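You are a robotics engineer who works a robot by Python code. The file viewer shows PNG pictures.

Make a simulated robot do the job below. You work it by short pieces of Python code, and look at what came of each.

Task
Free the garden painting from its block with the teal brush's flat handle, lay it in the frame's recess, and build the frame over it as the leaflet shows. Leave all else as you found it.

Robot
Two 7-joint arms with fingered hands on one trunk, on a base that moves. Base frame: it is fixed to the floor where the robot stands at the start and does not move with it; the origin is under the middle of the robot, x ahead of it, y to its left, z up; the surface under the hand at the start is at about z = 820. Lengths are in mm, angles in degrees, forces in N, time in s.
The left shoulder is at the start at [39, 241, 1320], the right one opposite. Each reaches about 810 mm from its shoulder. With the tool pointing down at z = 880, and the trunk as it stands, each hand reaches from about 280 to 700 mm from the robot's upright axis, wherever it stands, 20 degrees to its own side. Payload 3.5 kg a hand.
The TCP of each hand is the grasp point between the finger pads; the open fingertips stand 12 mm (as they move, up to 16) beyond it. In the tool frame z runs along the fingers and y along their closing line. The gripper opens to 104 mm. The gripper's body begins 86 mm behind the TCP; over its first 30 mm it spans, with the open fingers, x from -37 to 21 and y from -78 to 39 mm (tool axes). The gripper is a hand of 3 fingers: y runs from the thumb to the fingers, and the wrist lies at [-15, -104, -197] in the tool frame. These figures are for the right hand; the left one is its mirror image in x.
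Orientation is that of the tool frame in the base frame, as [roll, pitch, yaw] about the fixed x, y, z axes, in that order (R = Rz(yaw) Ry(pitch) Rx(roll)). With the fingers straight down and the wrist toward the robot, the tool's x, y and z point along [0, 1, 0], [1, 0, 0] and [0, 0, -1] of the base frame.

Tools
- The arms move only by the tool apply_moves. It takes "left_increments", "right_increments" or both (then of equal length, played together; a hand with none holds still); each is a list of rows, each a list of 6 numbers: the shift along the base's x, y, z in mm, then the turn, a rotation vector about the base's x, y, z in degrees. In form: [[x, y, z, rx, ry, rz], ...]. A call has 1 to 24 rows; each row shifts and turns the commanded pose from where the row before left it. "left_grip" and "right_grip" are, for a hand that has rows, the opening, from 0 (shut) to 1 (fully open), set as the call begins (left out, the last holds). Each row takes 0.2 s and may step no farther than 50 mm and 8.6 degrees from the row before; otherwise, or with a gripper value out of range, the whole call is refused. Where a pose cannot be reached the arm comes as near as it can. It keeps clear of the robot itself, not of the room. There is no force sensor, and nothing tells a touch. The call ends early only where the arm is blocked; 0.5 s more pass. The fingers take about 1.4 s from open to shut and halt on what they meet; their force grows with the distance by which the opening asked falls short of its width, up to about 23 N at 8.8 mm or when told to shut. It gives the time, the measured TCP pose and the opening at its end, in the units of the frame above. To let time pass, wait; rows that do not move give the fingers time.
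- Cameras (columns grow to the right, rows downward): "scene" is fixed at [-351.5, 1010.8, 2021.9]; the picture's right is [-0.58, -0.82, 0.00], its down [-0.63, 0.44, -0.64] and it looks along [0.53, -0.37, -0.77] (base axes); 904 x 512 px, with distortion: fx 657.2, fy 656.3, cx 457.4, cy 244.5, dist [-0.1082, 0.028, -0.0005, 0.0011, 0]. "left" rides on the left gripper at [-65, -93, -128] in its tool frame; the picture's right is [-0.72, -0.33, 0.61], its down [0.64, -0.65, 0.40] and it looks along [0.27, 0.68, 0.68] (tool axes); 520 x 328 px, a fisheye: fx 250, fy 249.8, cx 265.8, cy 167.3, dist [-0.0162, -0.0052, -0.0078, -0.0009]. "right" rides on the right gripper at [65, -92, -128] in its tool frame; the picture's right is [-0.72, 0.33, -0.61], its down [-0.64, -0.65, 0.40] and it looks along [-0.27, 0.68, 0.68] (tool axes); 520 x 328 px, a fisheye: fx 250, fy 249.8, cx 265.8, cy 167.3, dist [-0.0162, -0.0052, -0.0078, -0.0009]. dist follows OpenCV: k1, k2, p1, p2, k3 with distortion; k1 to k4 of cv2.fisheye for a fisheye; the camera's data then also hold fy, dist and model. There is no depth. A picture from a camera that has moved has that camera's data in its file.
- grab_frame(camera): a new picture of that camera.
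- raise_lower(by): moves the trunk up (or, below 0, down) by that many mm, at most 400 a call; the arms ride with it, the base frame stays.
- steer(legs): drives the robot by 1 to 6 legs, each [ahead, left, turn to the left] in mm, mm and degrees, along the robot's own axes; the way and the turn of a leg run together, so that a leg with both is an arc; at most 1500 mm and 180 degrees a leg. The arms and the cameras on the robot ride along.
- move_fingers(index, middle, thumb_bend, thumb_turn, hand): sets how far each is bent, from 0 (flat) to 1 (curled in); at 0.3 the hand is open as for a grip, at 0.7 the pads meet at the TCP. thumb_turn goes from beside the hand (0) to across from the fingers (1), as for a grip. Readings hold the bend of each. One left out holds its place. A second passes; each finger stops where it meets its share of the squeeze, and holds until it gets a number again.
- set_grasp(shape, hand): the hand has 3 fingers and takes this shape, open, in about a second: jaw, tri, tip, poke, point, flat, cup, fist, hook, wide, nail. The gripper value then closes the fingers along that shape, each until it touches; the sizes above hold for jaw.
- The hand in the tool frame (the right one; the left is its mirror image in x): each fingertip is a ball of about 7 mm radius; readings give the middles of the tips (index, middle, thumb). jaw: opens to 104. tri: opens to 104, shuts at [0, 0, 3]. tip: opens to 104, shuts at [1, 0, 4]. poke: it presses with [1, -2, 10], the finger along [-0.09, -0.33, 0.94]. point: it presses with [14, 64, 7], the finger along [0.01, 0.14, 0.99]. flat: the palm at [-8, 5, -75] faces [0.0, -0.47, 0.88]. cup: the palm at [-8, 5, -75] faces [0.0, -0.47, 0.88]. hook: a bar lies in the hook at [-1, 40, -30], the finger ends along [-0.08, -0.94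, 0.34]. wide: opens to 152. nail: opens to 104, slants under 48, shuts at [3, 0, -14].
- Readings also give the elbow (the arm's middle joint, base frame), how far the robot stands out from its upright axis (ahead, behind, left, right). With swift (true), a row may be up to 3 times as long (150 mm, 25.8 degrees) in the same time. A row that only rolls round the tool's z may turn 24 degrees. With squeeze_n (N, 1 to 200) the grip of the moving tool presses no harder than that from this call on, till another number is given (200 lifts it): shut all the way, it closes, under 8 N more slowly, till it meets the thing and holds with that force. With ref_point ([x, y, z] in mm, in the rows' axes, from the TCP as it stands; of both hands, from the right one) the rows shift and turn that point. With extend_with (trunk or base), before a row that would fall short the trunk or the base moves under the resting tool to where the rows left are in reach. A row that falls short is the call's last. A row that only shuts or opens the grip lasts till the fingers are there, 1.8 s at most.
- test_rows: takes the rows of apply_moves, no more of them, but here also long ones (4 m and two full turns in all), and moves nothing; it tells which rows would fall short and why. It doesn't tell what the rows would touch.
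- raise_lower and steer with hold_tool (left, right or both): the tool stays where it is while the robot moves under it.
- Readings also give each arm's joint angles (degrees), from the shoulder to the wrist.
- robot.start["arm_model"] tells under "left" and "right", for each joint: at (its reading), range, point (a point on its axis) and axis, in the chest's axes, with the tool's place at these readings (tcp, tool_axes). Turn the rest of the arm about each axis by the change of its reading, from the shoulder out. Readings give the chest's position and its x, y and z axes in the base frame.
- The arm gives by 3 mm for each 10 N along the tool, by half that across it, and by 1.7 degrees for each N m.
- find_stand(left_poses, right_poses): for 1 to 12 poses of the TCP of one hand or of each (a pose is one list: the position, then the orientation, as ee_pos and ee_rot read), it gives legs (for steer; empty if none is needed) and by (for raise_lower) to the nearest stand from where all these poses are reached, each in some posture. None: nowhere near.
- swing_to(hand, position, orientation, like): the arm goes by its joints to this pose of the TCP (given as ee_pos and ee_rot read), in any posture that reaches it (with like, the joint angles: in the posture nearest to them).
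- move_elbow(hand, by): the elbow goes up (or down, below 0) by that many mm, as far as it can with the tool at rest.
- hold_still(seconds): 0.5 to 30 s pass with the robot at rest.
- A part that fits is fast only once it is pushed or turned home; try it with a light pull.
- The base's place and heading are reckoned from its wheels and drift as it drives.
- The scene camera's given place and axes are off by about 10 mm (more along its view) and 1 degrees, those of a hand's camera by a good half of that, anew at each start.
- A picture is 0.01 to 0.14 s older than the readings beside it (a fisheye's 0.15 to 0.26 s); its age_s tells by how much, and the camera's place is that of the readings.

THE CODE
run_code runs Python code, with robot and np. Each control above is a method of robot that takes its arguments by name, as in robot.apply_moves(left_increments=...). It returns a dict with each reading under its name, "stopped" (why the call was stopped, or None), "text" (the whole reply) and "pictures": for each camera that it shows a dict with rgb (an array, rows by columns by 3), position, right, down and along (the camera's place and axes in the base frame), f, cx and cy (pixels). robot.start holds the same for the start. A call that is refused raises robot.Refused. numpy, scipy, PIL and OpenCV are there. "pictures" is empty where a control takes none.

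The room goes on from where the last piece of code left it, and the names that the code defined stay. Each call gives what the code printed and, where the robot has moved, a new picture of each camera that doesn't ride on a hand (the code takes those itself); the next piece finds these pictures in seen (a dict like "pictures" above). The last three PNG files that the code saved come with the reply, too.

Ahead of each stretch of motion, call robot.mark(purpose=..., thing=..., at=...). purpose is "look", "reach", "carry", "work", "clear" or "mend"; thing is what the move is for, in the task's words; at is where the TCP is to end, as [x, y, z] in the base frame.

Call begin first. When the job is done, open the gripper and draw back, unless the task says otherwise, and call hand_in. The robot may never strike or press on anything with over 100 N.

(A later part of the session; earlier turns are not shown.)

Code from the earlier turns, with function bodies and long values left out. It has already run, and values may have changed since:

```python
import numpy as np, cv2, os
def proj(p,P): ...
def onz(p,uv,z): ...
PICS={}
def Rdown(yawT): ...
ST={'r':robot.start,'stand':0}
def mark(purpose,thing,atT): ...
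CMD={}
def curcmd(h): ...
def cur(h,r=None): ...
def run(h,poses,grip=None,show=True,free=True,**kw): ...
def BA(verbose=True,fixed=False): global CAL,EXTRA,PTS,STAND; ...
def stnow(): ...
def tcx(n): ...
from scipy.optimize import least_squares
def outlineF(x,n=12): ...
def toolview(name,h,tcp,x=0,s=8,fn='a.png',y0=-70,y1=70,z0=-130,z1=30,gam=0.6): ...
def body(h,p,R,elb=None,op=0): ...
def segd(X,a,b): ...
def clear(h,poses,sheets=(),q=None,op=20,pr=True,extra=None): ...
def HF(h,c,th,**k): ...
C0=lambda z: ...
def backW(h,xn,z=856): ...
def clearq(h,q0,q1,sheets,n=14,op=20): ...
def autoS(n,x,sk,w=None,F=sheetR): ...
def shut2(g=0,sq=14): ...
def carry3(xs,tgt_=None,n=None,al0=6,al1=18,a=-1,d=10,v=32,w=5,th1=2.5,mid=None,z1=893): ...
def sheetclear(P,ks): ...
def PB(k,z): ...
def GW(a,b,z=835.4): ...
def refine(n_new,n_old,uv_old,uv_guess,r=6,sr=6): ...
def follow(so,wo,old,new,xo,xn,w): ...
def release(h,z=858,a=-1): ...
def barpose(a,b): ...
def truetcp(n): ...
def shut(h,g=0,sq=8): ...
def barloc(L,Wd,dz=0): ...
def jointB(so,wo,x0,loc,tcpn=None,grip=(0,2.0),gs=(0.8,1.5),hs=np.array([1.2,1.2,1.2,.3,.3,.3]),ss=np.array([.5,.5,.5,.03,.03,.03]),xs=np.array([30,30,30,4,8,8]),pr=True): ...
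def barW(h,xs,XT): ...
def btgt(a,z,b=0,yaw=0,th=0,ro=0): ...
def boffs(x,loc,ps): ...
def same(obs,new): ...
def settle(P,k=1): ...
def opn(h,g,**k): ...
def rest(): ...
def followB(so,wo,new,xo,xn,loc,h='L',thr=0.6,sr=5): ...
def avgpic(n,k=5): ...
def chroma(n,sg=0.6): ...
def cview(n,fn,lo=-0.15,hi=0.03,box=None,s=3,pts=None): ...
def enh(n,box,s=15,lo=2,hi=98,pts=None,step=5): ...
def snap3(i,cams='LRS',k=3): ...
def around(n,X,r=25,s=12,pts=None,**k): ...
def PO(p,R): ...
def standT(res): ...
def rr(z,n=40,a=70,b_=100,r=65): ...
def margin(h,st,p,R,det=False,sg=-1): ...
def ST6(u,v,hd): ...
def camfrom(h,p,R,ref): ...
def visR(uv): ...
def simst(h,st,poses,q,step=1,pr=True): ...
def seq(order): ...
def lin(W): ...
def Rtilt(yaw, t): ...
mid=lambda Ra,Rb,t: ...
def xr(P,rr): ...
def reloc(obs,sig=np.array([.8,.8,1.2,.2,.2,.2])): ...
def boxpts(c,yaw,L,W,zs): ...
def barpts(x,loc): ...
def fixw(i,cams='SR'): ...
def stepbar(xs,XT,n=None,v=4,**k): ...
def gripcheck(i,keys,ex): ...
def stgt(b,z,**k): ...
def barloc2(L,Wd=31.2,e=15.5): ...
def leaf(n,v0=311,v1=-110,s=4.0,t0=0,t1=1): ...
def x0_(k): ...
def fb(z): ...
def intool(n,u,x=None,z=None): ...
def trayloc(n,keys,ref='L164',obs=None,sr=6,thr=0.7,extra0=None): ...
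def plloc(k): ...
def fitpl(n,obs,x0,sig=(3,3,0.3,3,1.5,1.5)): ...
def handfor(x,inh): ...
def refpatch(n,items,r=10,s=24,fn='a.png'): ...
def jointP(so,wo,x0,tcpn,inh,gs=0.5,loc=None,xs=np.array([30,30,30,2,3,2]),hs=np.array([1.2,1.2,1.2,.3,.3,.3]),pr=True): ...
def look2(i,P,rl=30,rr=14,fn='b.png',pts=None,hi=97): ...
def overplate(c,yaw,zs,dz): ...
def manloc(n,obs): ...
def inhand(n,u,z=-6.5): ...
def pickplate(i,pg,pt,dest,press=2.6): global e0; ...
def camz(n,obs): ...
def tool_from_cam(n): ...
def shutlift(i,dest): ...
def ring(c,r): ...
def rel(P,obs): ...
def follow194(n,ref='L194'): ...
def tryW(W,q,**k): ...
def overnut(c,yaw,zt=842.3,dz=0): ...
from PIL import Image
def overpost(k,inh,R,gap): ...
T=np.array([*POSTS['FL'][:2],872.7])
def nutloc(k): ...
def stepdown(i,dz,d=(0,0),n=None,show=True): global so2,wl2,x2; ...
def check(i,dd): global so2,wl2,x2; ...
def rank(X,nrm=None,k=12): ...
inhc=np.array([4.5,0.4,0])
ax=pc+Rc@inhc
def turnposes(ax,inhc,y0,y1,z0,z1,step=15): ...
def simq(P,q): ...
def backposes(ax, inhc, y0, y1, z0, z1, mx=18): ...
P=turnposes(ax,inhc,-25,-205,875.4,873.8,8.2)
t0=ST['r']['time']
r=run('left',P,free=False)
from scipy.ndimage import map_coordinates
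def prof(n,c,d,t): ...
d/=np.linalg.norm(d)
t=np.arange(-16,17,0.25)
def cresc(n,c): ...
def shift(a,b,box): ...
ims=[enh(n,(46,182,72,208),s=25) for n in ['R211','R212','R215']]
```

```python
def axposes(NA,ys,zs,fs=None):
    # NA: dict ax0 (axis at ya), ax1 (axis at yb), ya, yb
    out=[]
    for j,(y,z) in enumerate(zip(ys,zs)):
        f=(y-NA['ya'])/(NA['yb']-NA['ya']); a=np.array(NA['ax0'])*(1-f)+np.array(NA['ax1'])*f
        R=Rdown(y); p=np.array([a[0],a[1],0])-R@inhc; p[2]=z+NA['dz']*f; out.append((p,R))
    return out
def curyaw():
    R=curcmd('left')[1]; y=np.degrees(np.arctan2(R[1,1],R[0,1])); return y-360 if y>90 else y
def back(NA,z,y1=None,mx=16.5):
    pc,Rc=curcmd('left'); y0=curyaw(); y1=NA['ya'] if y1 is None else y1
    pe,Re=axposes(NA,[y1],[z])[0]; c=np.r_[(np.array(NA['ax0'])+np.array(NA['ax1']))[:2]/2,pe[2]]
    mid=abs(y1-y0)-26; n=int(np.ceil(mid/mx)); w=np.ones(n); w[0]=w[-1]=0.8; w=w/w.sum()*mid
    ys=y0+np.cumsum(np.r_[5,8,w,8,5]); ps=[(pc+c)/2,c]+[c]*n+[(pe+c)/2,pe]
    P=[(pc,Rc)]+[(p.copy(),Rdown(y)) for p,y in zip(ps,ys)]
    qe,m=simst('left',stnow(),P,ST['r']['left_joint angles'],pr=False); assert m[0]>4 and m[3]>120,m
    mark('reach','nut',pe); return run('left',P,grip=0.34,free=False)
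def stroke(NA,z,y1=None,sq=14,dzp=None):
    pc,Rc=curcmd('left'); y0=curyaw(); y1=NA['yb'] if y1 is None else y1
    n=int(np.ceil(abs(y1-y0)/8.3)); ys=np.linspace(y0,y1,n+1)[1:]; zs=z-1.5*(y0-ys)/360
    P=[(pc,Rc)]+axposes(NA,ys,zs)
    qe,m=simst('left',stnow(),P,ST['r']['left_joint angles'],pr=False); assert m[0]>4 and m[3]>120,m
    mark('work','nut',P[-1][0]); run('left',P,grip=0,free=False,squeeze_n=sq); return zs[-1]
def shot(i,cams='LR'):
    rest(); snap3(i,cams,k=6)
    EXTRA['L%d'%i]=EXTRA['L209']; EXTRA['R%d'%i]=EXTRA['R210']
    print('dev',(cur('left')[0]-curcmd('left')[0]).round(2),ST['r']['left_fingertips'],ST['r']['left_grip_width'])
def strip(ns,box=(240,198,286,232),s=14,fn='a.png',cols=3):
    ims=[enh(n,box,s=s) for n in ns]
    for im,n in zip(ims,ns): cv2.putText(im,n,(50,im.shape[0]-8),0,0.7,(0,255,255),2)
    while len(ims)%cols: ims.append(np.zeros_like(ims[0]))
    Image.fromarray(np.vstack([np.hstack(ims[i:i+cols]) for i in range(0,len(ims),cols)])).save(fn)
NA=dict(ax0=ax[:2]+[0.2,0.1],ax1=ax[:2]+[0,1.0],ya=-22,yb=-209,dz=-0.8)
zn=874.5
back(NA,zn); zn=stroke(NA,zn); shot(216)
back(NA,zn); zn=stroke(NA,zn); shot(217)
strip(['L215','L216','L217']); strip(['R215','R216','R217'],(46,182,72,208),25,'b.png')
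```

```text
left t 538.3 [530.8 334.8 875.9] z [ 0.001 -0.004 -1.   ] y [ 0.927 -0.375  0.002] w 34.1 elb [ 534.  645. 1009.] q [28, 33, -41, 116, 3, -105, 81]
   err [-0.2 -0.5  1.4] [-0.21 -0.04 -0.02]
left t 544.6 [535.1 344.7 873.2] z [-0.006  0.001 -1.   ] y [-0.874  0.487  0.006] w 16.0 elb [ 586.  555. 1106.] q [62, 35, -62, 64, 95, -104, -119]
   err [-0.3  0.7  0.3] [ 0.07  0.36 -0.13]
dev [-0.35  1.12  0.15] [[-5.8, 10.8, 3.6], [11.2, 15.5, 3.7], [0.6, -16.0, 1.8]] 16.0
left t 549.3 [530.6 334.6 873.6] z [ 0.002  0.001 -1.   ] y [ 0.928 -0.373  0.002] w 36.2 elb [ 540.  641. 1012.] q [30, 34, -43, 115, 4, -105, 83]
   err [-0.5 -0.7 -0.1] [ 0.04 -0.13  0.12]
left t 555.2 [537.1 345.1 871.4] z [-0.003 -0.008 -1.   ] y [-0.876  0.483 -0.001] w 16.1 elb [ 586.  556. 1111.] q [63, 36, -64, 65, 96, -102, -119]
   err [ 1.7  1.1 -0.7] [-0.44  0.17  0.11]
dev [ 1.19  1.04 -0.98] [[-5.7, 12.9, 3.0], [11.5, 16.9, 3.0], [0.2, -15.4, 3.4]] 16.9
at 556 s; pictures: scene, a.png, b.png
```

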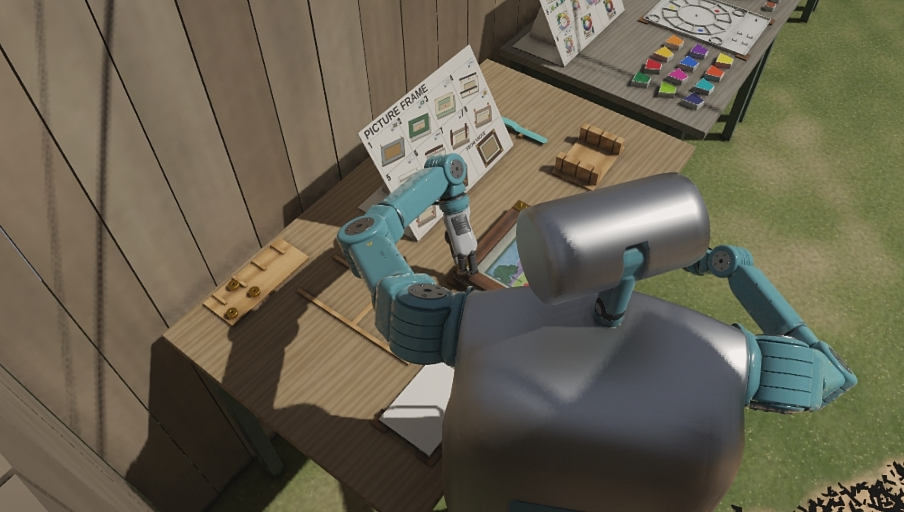

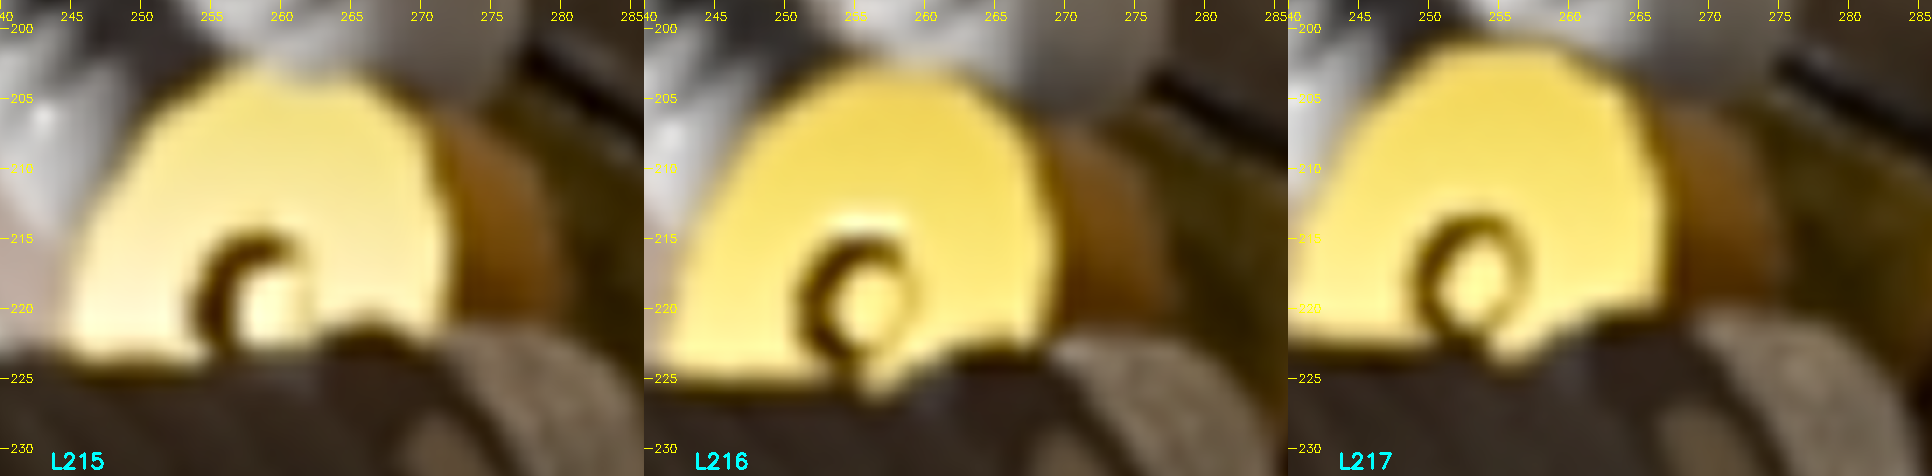

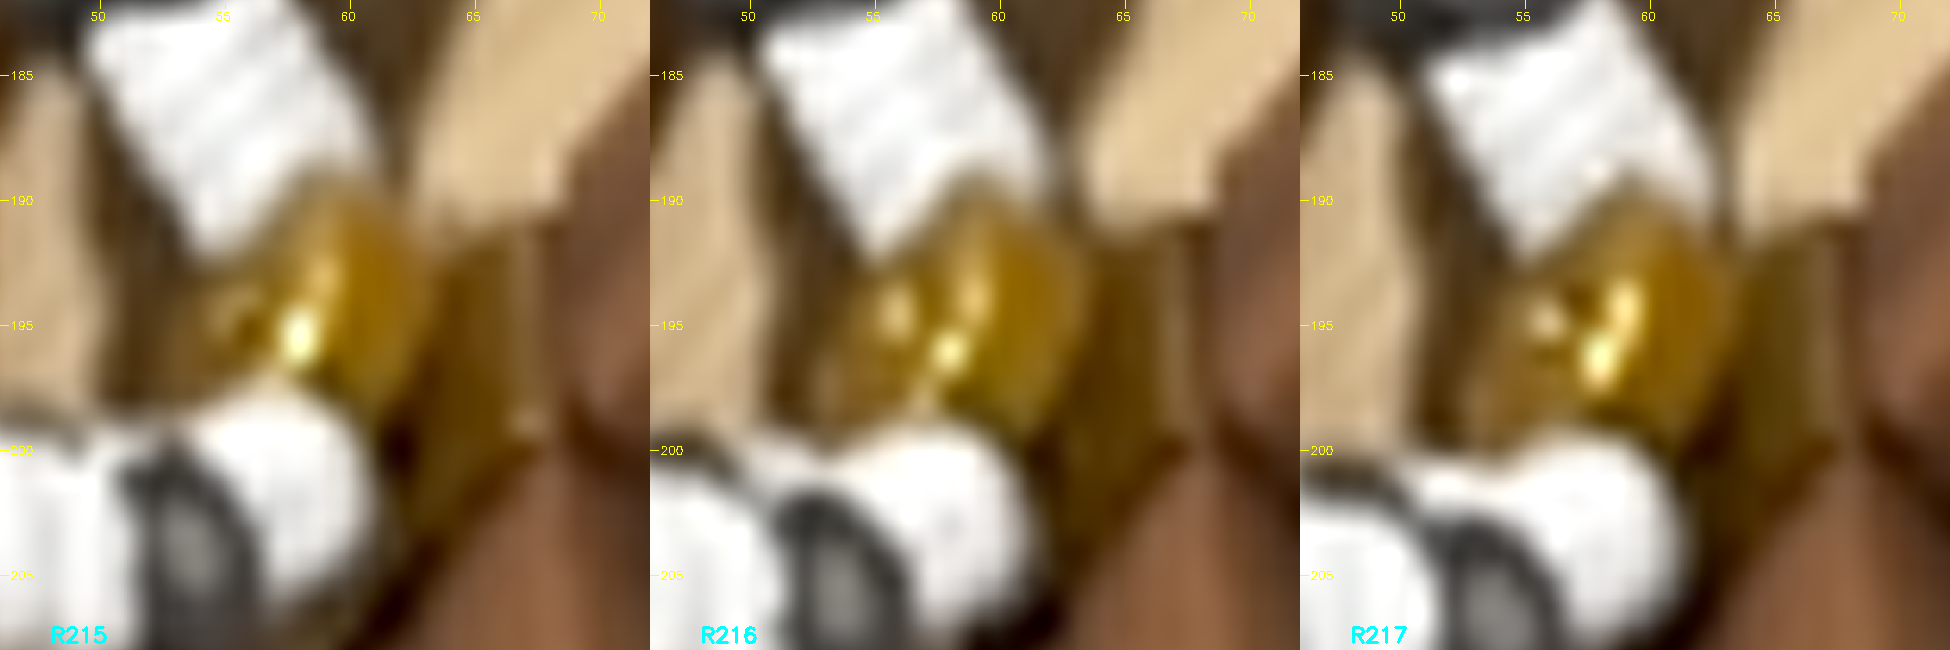

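```python
def holefit(n,c0,pr=True,fn=None):
    # model of the nut's top: bright face, dark bore, bright post tip; gives the depth of the tip below the nut's top
    from scipy.ndimage import gaussian_filter
    I=PICS[n]['avg'].mean(2); cam=tcx(n); X=onz(cam,c0,874.)[0]
    J=np.array([(proj(cam,X+e)[0]-proj(cam,X)[0]) for e in np.eye(3)]).T; Ji=np.linalg.inv(J[:,:2])
    x0,y0=int(c0[0])-9,int(c0[1])-9; S=4; g=(np.arange(19*S)+0.5)/S-0.5; xx,yy=np.meshgrid(x0+g,y0+g)
    obs=I[y0:y0+19,x0:x0+19]; yi,xi=np.mgrid[y0:y0+19,x0:x0+19]
    rr=np.linalg.norm(np.stack([xi-c0[0],yi-c0[1]],-1)@Ji.T,axis=-1); msk=(rr<6)&(yi<c0[1]+2.6)
    def sd(c,r): return 1/(1+np.exp((np.linalg.norm(np.stack([xx-c[0],yy-c[1]],-1)@Ji.T,axis=-1)-r)/0.08))
    def model(p):
        c=p[:2]; dep=p[2]; H=sd(c,p[3]); Tp=sd(c-J[:,2]*dep,p[4]); 
        body=np.max([sd(c+J[:,2]*max(-dep,0)*k,p[4]+0.3) for k in(0,.33,.66,1)],0) if dep<0 else 0
        D=np.maximum(H,body); vis=Tp*(H if dep>0 else 1)
        M=p[5]*(1-D)+p[6]*(D-vis*D)+p[7]*vis*D+p[8]*(yy-c[1])
        return gaussian_filter(M,p[9]*S).reshape(19,S,19,S).mean((1,3))
    b=np.median(obs[msk&(rr>4.5)]); best=None
    for d0 in(2,0.5,-1):
        s=least_squares(lambda p: np.r_[(model(p)-obs)[msk]/5,(p[3]-3.25)/0.05,(p[4]-2.4)/0.05,(p[9]-0.7)/0.1],[c0[0],c0[1],d0,3.25,2.4,b,20,b,0,0.7],diff_step=1e-4,loss='soft_l1')
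        if best is None or s.cost<best.cost: best=s
    if pr: print(n,best.x.round(2).tolist(),round(best.cost))
    return best.x
for n,c in [('L211',(258.2,218.2)),('L212',(258.8,219.5)),('L213',(256.3,218.2)),('L215',(257.8,219.2)),('L216',(255.2,219.3)),('L217',(253.3,217.7))]: holefit(n,c)
```

```text
L211 [258.09, 218.44, 2.11, 3.43, 2.32, 192.88, 28.25, 198.24, 1.16, 0.69] 68
L212 [258.41, 219.31, 2.08, 3.32, 2.09, 193.23, 31.36, 208.07, -0.02, 0.59] 168
L213 [256.16, 218.43, 2.27, 3.6, 2.41, 185.95, 29.57, 195.14, 0.46, 0.64] 87
L215 [257.64, 219.42, 1.83, 3.49, 2.35, 188.25, 27.47, 204.78, 0.43, 0.64] 100
L216 [254.86, 219.54, 1.05, 3.35, 2.22, 168.46, 17.56, 179.39, 0.84, 0.68] 104
L217 [252.77, 218.04, 0.54, 3.27, 2.39, 174.5, -32.16, 185.71, 1.31, 0.8] 85
at 556 s; pictures: none, as the robot has not moved
```

```python
NA['dz']=-0.4; NA['ax1']=NA['ax1']+[0.4,0.6]; zn=874.6
back(NA,zn); zn=stroke(NA,zn); shot(218)
back(NA,zn); zn=stroke(NA,zn); shot(219)
strip(['L217','L218','L219']); strip(['R217','R218','R219'],(46,182,72,208),25,'b.png')
```

```text
left t 560.0 [530.9 335.6 872.8] z [-0.002 -0.006 -1.   ] y [ 0.928 -0.374 -0.   ] w 36.5 elb [ 545.  641. 1019.] q [32, 35, -45, 116, 6, -105, 85]
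   err [-0.2  0.3 -1.8] [-0.32  0.13  0.06]
left t 566.0 [534.9 345.2 871.3] z [-0.005 -0.    -1.   ] y [-0.875  0.484  0.005] w 15.1 elb [ 587.  557. 1114.] q [63, 36, -64, 65, 96, -102, -119]
   err [-0.9  0.6 -2.2] [-0.02  0.31  0.07]
dev [-0.88  0.63 -2.16] [[-6.9, 10.6, 3.8], [11.5, 15.2, 4.3], [-0.6, -16.5, 2.4]] 15.1
left t 571.0 [531.5 336.7 871.4] z [ 0.003 -0.002 -1.   ] y [ 0.929 -0.37   0.003] w 34.9 elb [ 551.  642. 1024.] q [33, 36, -47, 116, 7, -105, 87]
   err [ 0.5  1.4 -2.4] [-0.09 -0.18  0.27]
left t 577.2 [534.7 344.9 870.1] z [-0.015 -0.003 -1.   ] y [-0.876  0.482  0.011] w 16.2 elb [ 589.  557. 1115.] q [64, 36, -66, 64, 98, -101, -119]
   err [-1.1  0.3 -2.5] [-0.17  0.84  0.21]
dev [-0.77  0.57 -2.41] [[-5.7, 11.4, 2.8], [11.3, 15.1, 3.7], [0.8, -16.6, 2.7]] 16.1
at 578 s; pictures: scene, a.png, b.png
```

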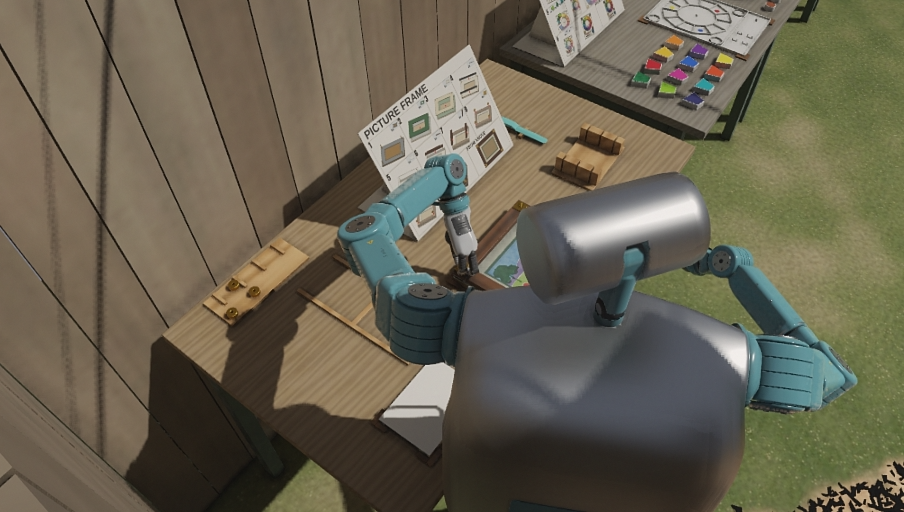

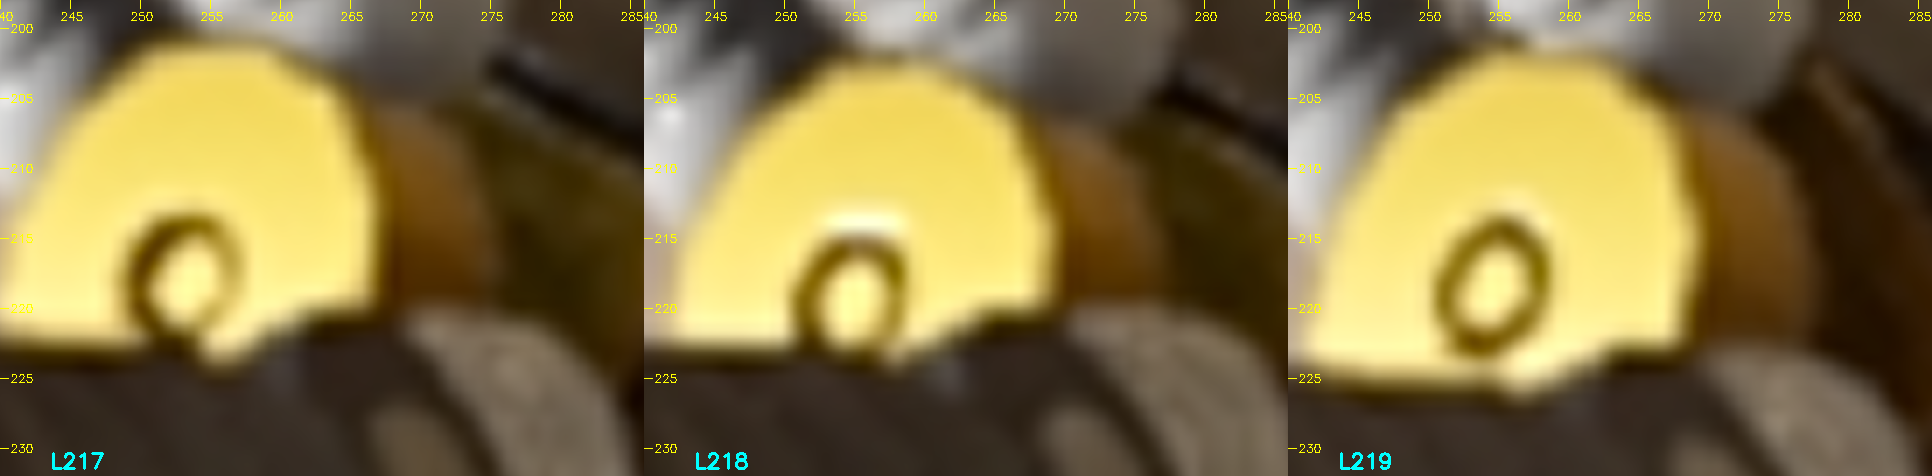

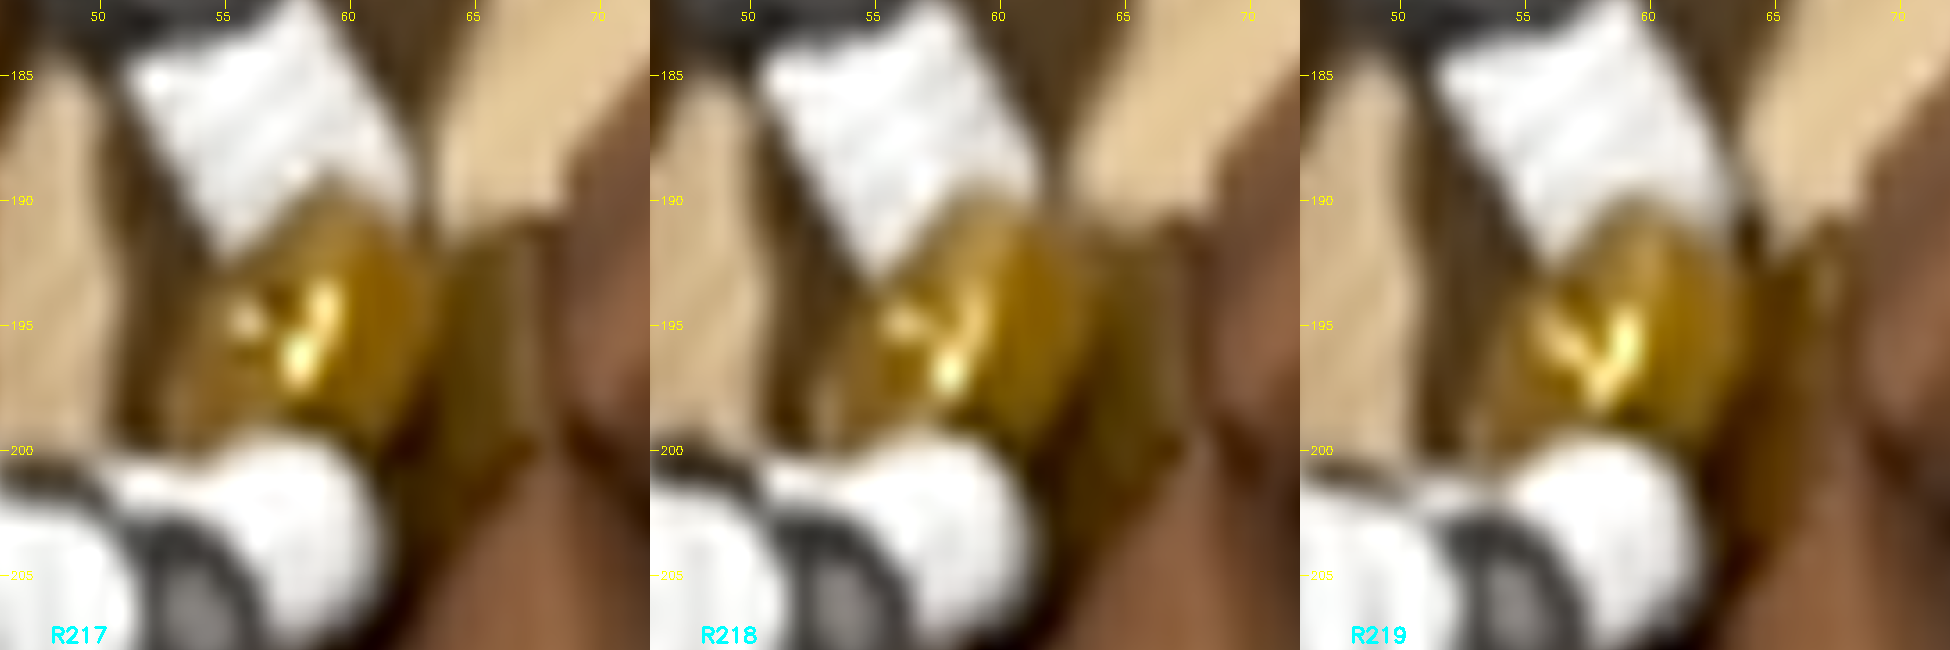

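```python
for n,c in [('L218',(254.8,219.6)),('L219',(254.7,218.3))]: holefit(n,c)
strip(['L218','L219'],(240,185,330,265),11,'a.png',2); strip(['R218','R219'],(40,175,90,225),19,'b.png',2)
```

```text
L218 [254.68, 219.58, 0.21, 3.22, 2.35, 168.85, -30.2, 186.7, -0.61, 0.71] 151
L219 [254.59, 218.72, 0.02, 3.28, 2.41, 169.58, -26.16, 177.44, 1.5, 0.68] 51
at 578 s; pictures: a.png, b.png
```

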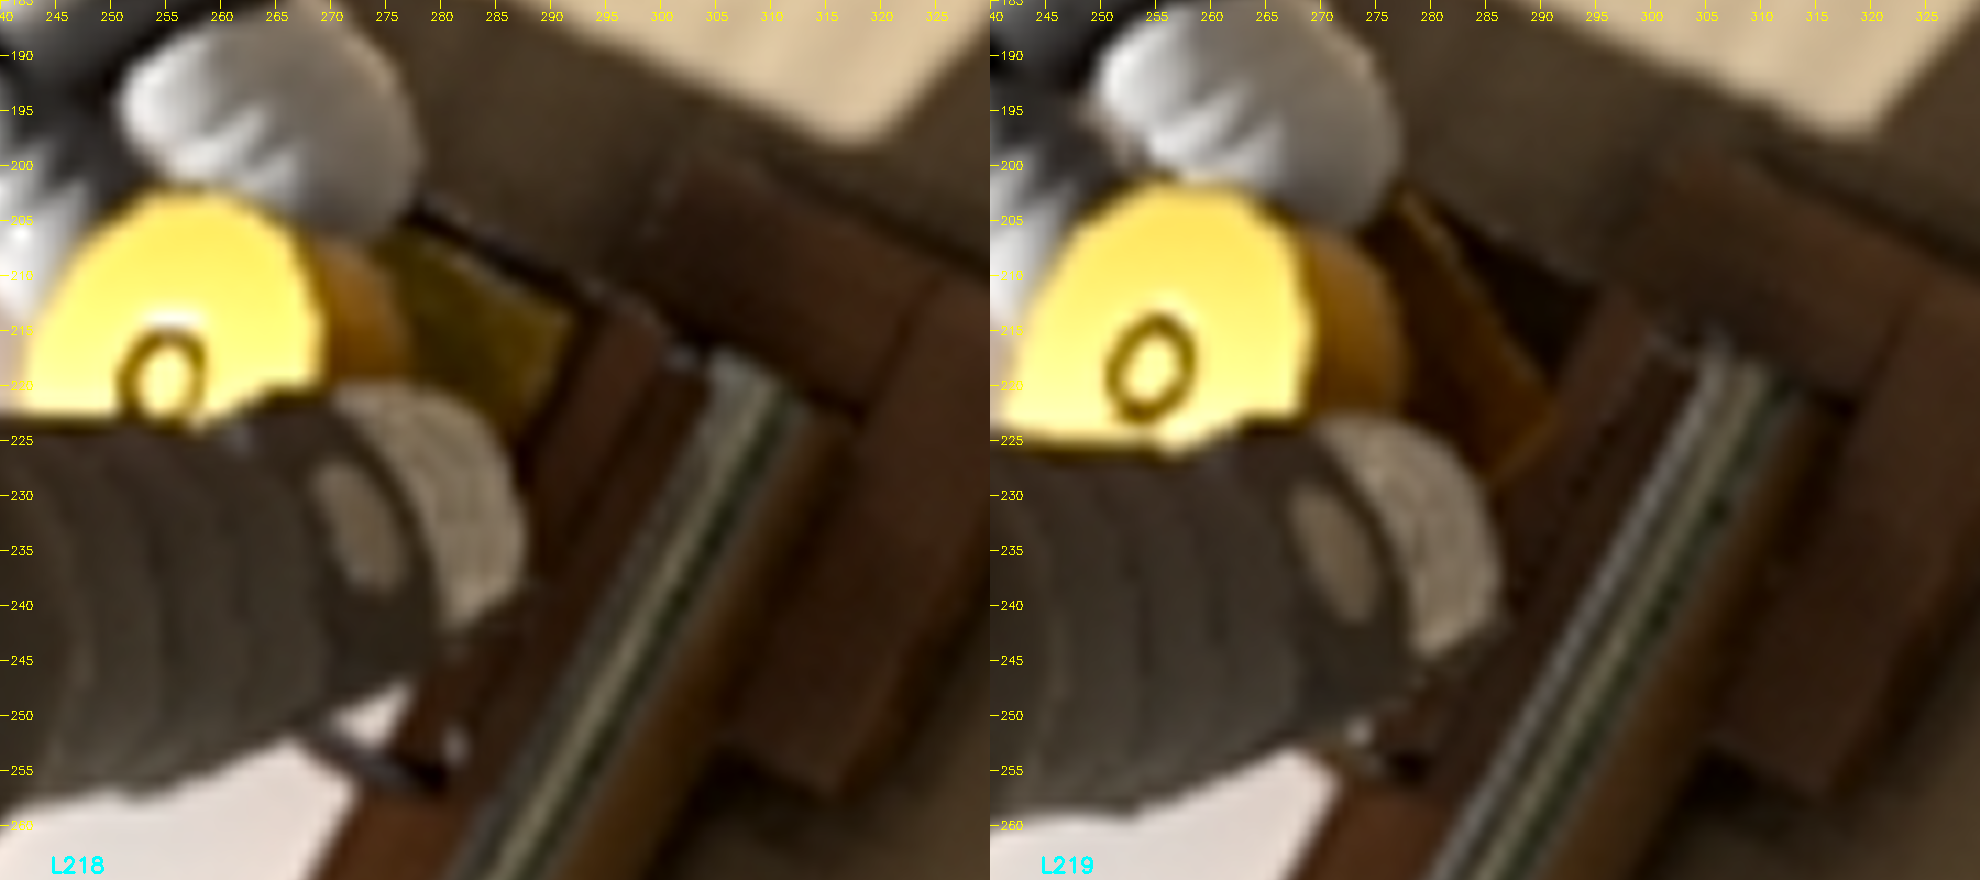

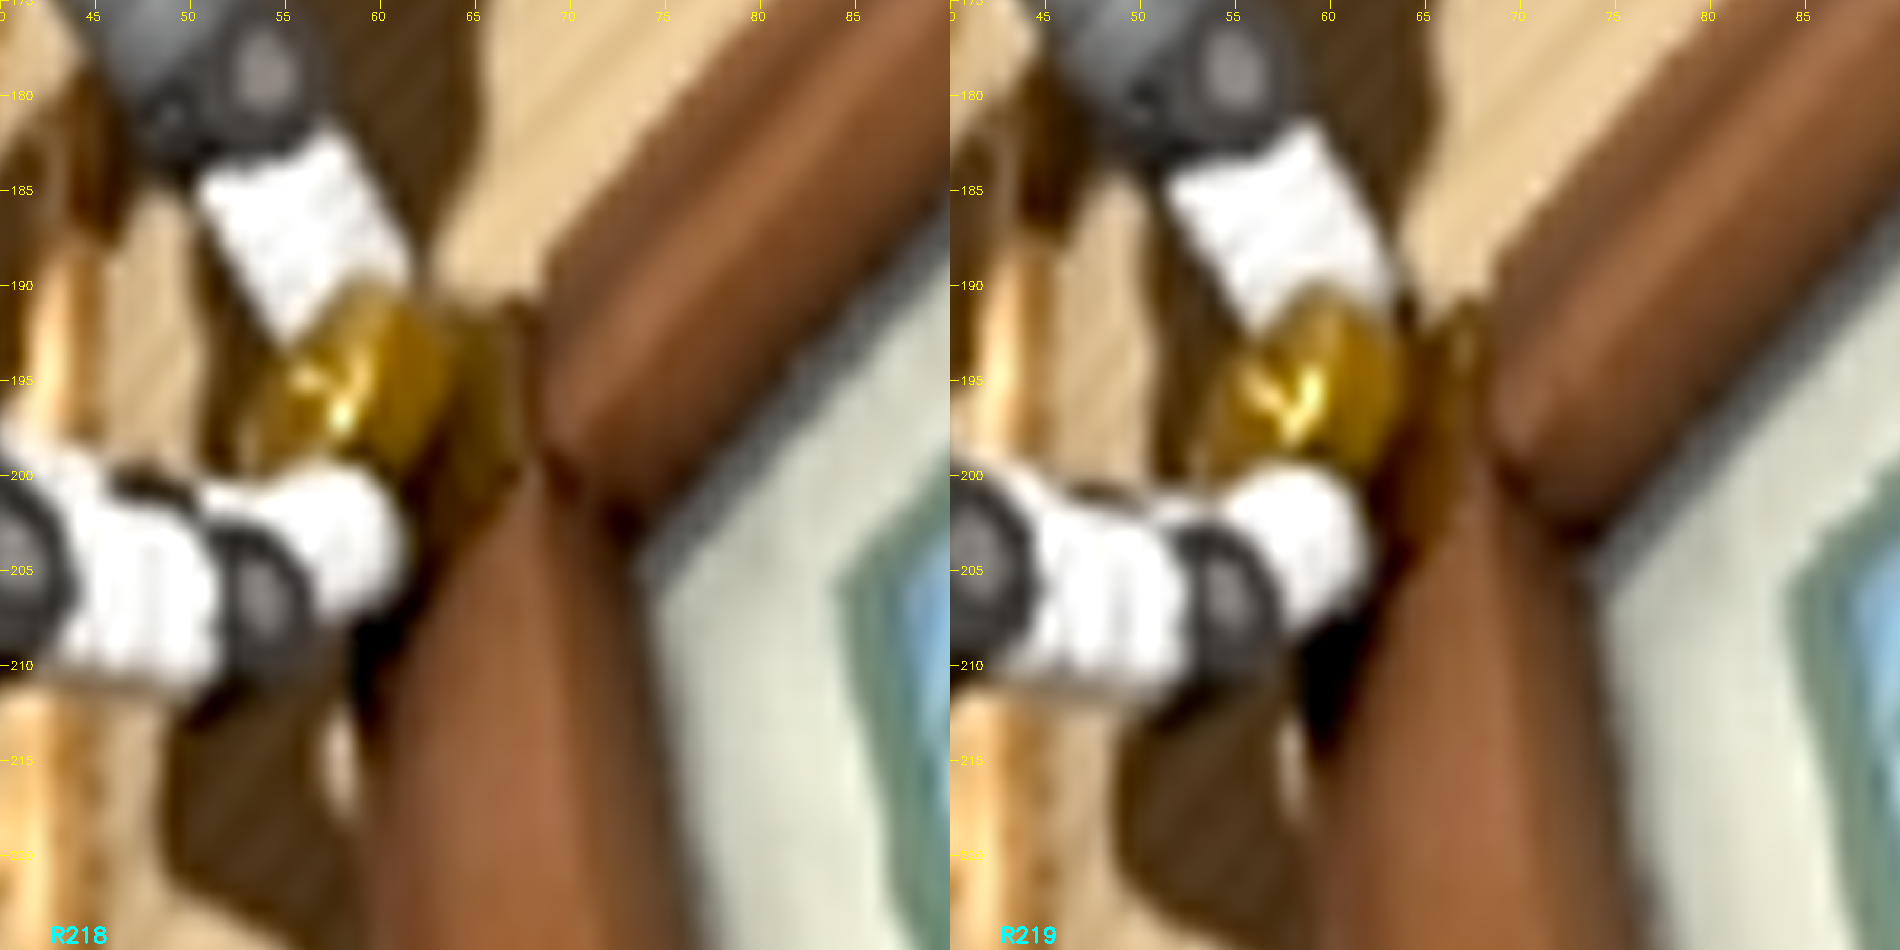

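```python
for n,c,pk,e1 in [('L218',(254.68,219.58),(292.3,213.8),(278,206.5)),('L219',(254.59,218.72),(291.5,222.5),(278,202.3))]:
    cam=tcx(n); A=onz(cam,c,872.7)[0]; B=onz(cam,pk,858)[0]; C=onz(cam,e1,858)[0]
    print(n,(A-T).round(1),(B-A).round(1),np.linalg.norm((B-A)[:2]).round(1),np.degrees(np.arctan2(*(B-A)[1::-1])).round(1),'edge',np.degrees(np.arctan2(*(B-C)[1::-1])).round(1))
for n,c in [('L215',(257.64,219.42)),('L216',(254.86,219.54)),('L217',(252.77,218.04)),('L218',(254.68,219.58)),('L219',(254.59,218.72))]:
    y=prof(n,c,d,t); bg=y[(t>-10)&(t<-7)].mean(); 
    print(n,round(((bg-y)[(t>-5.5)&(t<0.5)]).sum()*.25/bg,2),round(((bg-y)[(t>0.5)&(t<5.5)]).sum()*.25/bg,2),y[(t>-6)&(t<6)][::2].round().astype(int).tolist())
print(cur('left')[0],curcmd('left')[0])
```

```text
L218 [-1.4  2.   0. ] [ 14.7  15.1 -14.7] 21.1 45.8 edge 1.0
L219 [-0.9  2.6  0. ] [ 17.6   9.2 -14.7] 19.9 27.5 edge -22.3
L215 2.53 0.2 [197, 192, 180, 157, 121, 80, 48, 33, 39, 64, 102, 145, 183, 204, 209, 207, 203, 196, 186, 174, 165, 157, 146, 127]
L216 2.11 0.01 [171, 167, 155, 129, 95, 63, 42, 41, 60, 91, 127, 156, 174, 181, 181, 178, 173, 165, 154, 148, 152, 163, 173, 178]
L217 1.79 0.2 [175, 169, 154, 128, 93, 59, 42, 56, 91, 129, 158, 176, 185, 187, 185, 180, 167, 149, 138, 140, 152, 168, 179, 183]
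L218 1.13 0.71 [174, 172, 162, 136, 101, 74, 72, 95, 129, 161, 182, 189, 188, 185, 178, 162, 137, 111, 98, 111, 142, 166, 171, 163]
L219 1.02 0.93 [168, 165, 156, 132, 99, 76, 79, 102, 133, 160, 176, 182, 182, 178, 165, 141, 112, 89, 85, 105, 137, 162, 173, 176]
[535.03378089 345.1642375  870.22882539] [535.80426427 344.5919119  872.64166667]
at 578 s; pictures: none, as the robot has not moved
```

```python
pc,Rc=curcmd('left'); zc=pc[2]-NA['dz']
P=axposes(NA,[-203,-196,-189],[zc]*3)
mark('mend','corner plate',P[-1][0])
run('left',P,free=False); shot(220)
strip(['L219','L220'],(240,185,330,265),11,'a.png',2); strip(['R219','R220'],(40,175,90,225),19,'b.png',2)
```

```text
left t 578.7 [534.  345.6 869.5] z [-0.004  0.003 -1.   ] y [-0.986  0.166  0.004] w 16.9 elb [ 604.  587. 1110.] q [59, 42, -62, 71, 101, -92, -103]
   err [-0.4  0.6 -3.2] [ 0.15  0.2  -0.55]
dev [-0.68  0.99 -3.59] [[-5.7, 11.4, 2.8], [11.3, 15.1, 3.7], [0.8, -16.3, 2.7]] 16.9
at 579 s; pictures: scene, a.png, b.png
```

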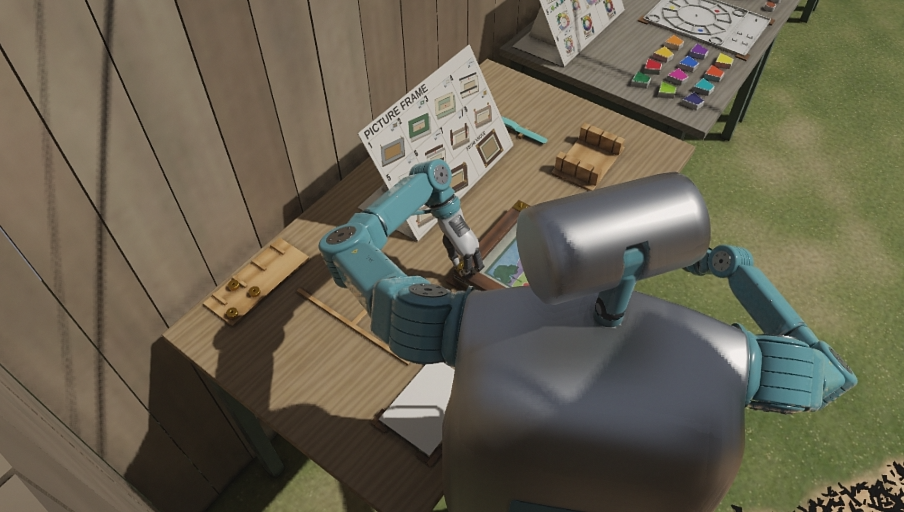

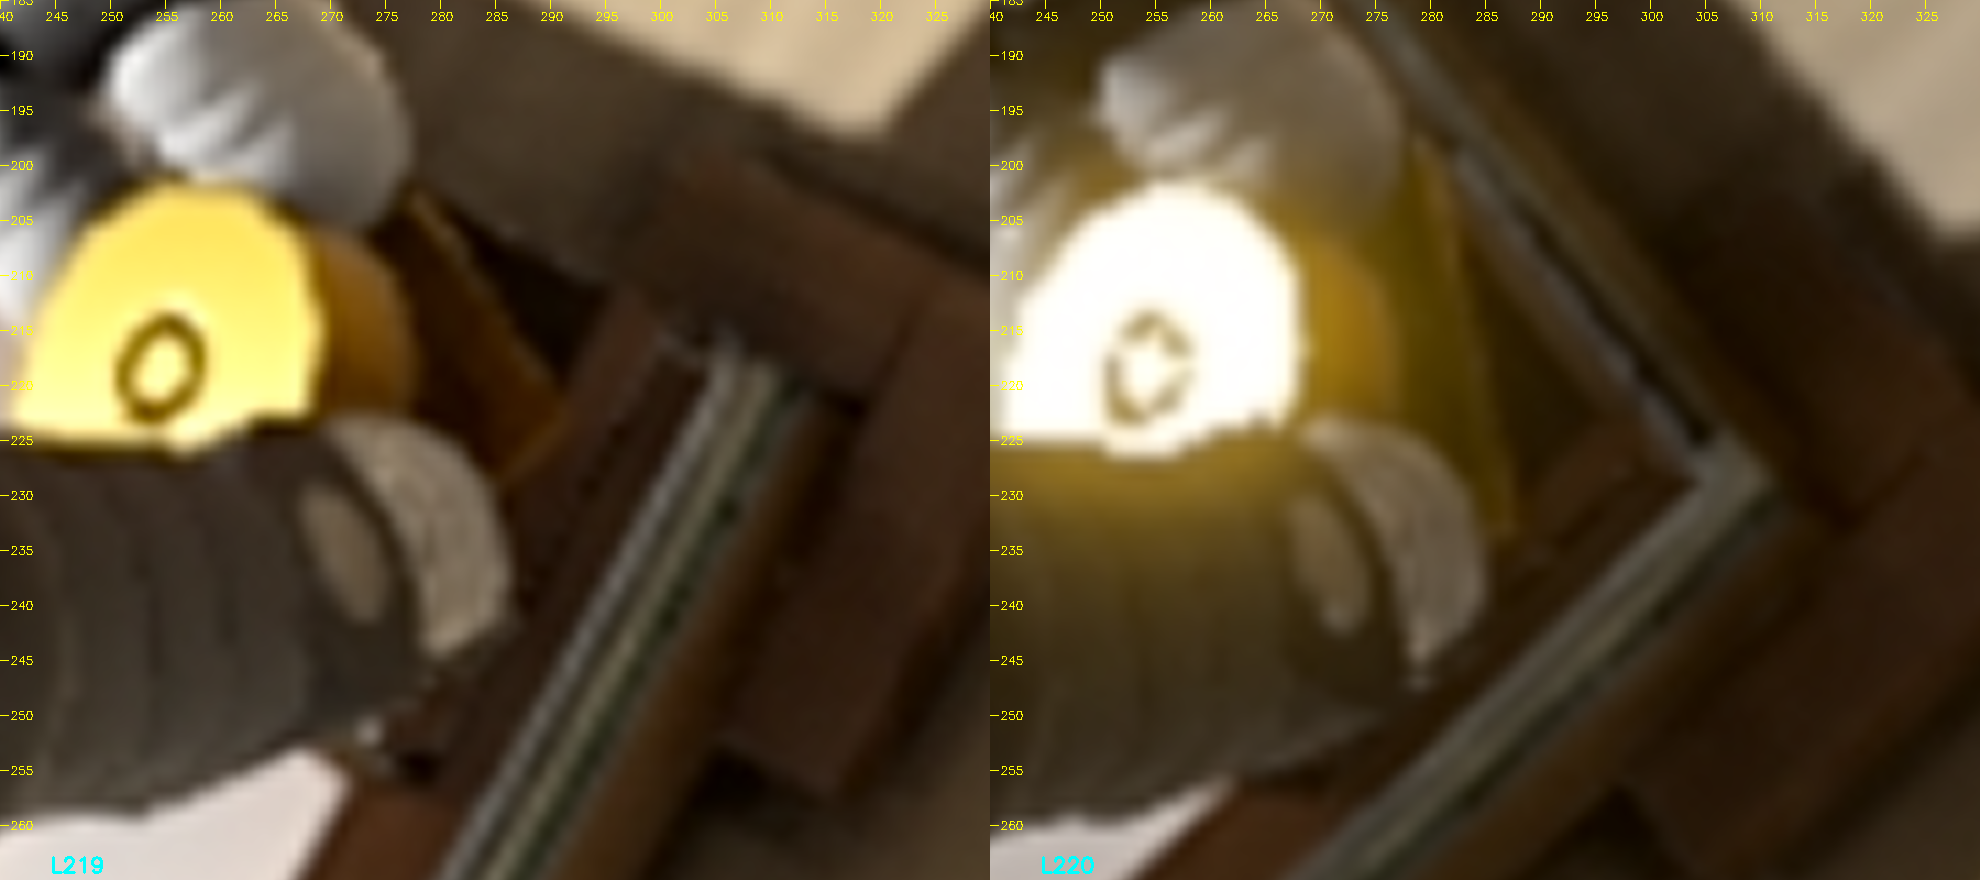

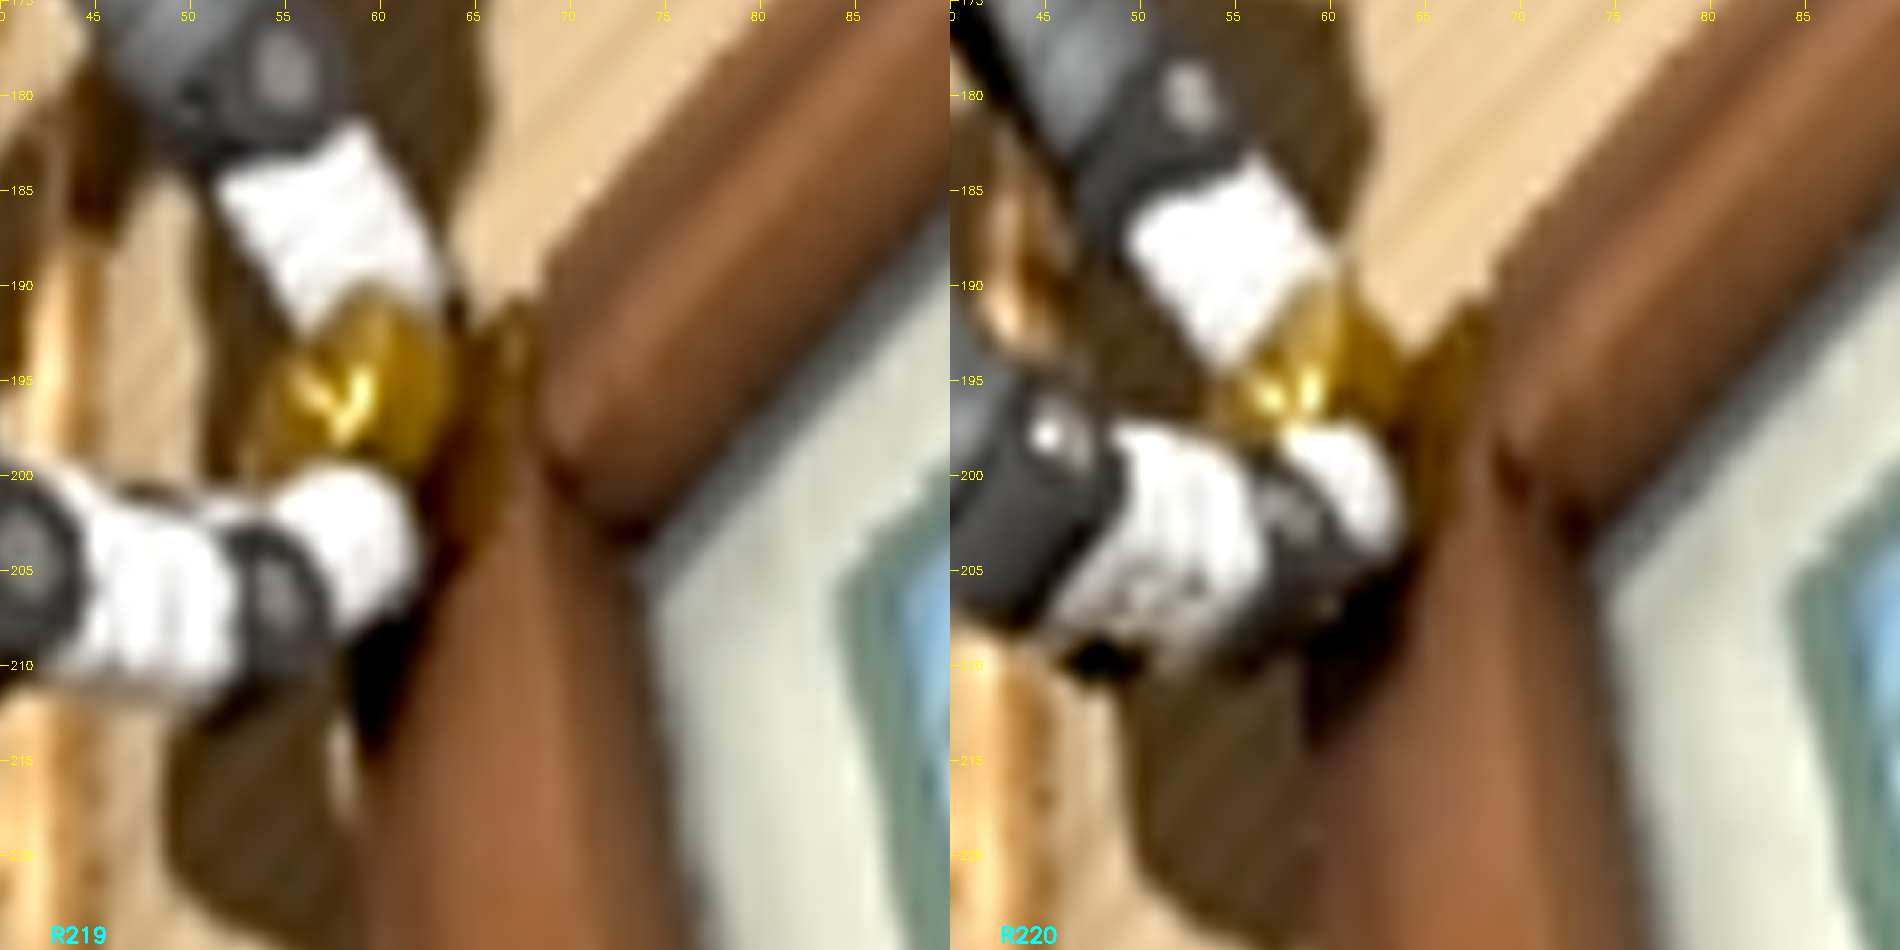

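```python
def resync():
    CMD.pop('left',None); return curcmd('left')
pc,Rc=resync(); print(pc,curyaw())
a0=pc+Rc@np.array([5.2,0.1,0]); ih=np.array([5.2,0.1,0]); y0=curyaw()
P=[(pc,Rc),(pc+[0,0,-1.3],Rc),(pc+[0,0,-2.6],Rc),(pc+[0,0,-2.6],Rc)]+turnposes(a0,ih,y0,y0+21,pc[2]-2.6,pc[2]-2.6,5.5)
run('left',P,grip=0,free=False,squeeze_n=2); shot(221)
strip(['L220','L221'],(240,185,330,265),11,'a.png',2); strip(['R220','R221'],(40,175,90,225),19,'b.png',2)
```

```text
[533.67383908 346.06330974 869.09451145] -189.17253208580863
left t 581.1 [529.7 345.5 869.5] z [-0.002  0.002 -1.   ] y [-0.979 -0.205  0.002] w 17.0 elb [ 615.  627. 1111.] q [55, 49, -60, 81, 102, -78, -84]
   err [-2.  -0.5  3. ] [0.14 0.13 0.01]
dev [-1.76 -0.24  2.62] [[-6.1, 13.4, 4.1], [10.5, 14.6, 3.2], [-0.9, -18.3, 3.4]] 17.0
at 582 s; pictures: scene, a.png, b.png
```

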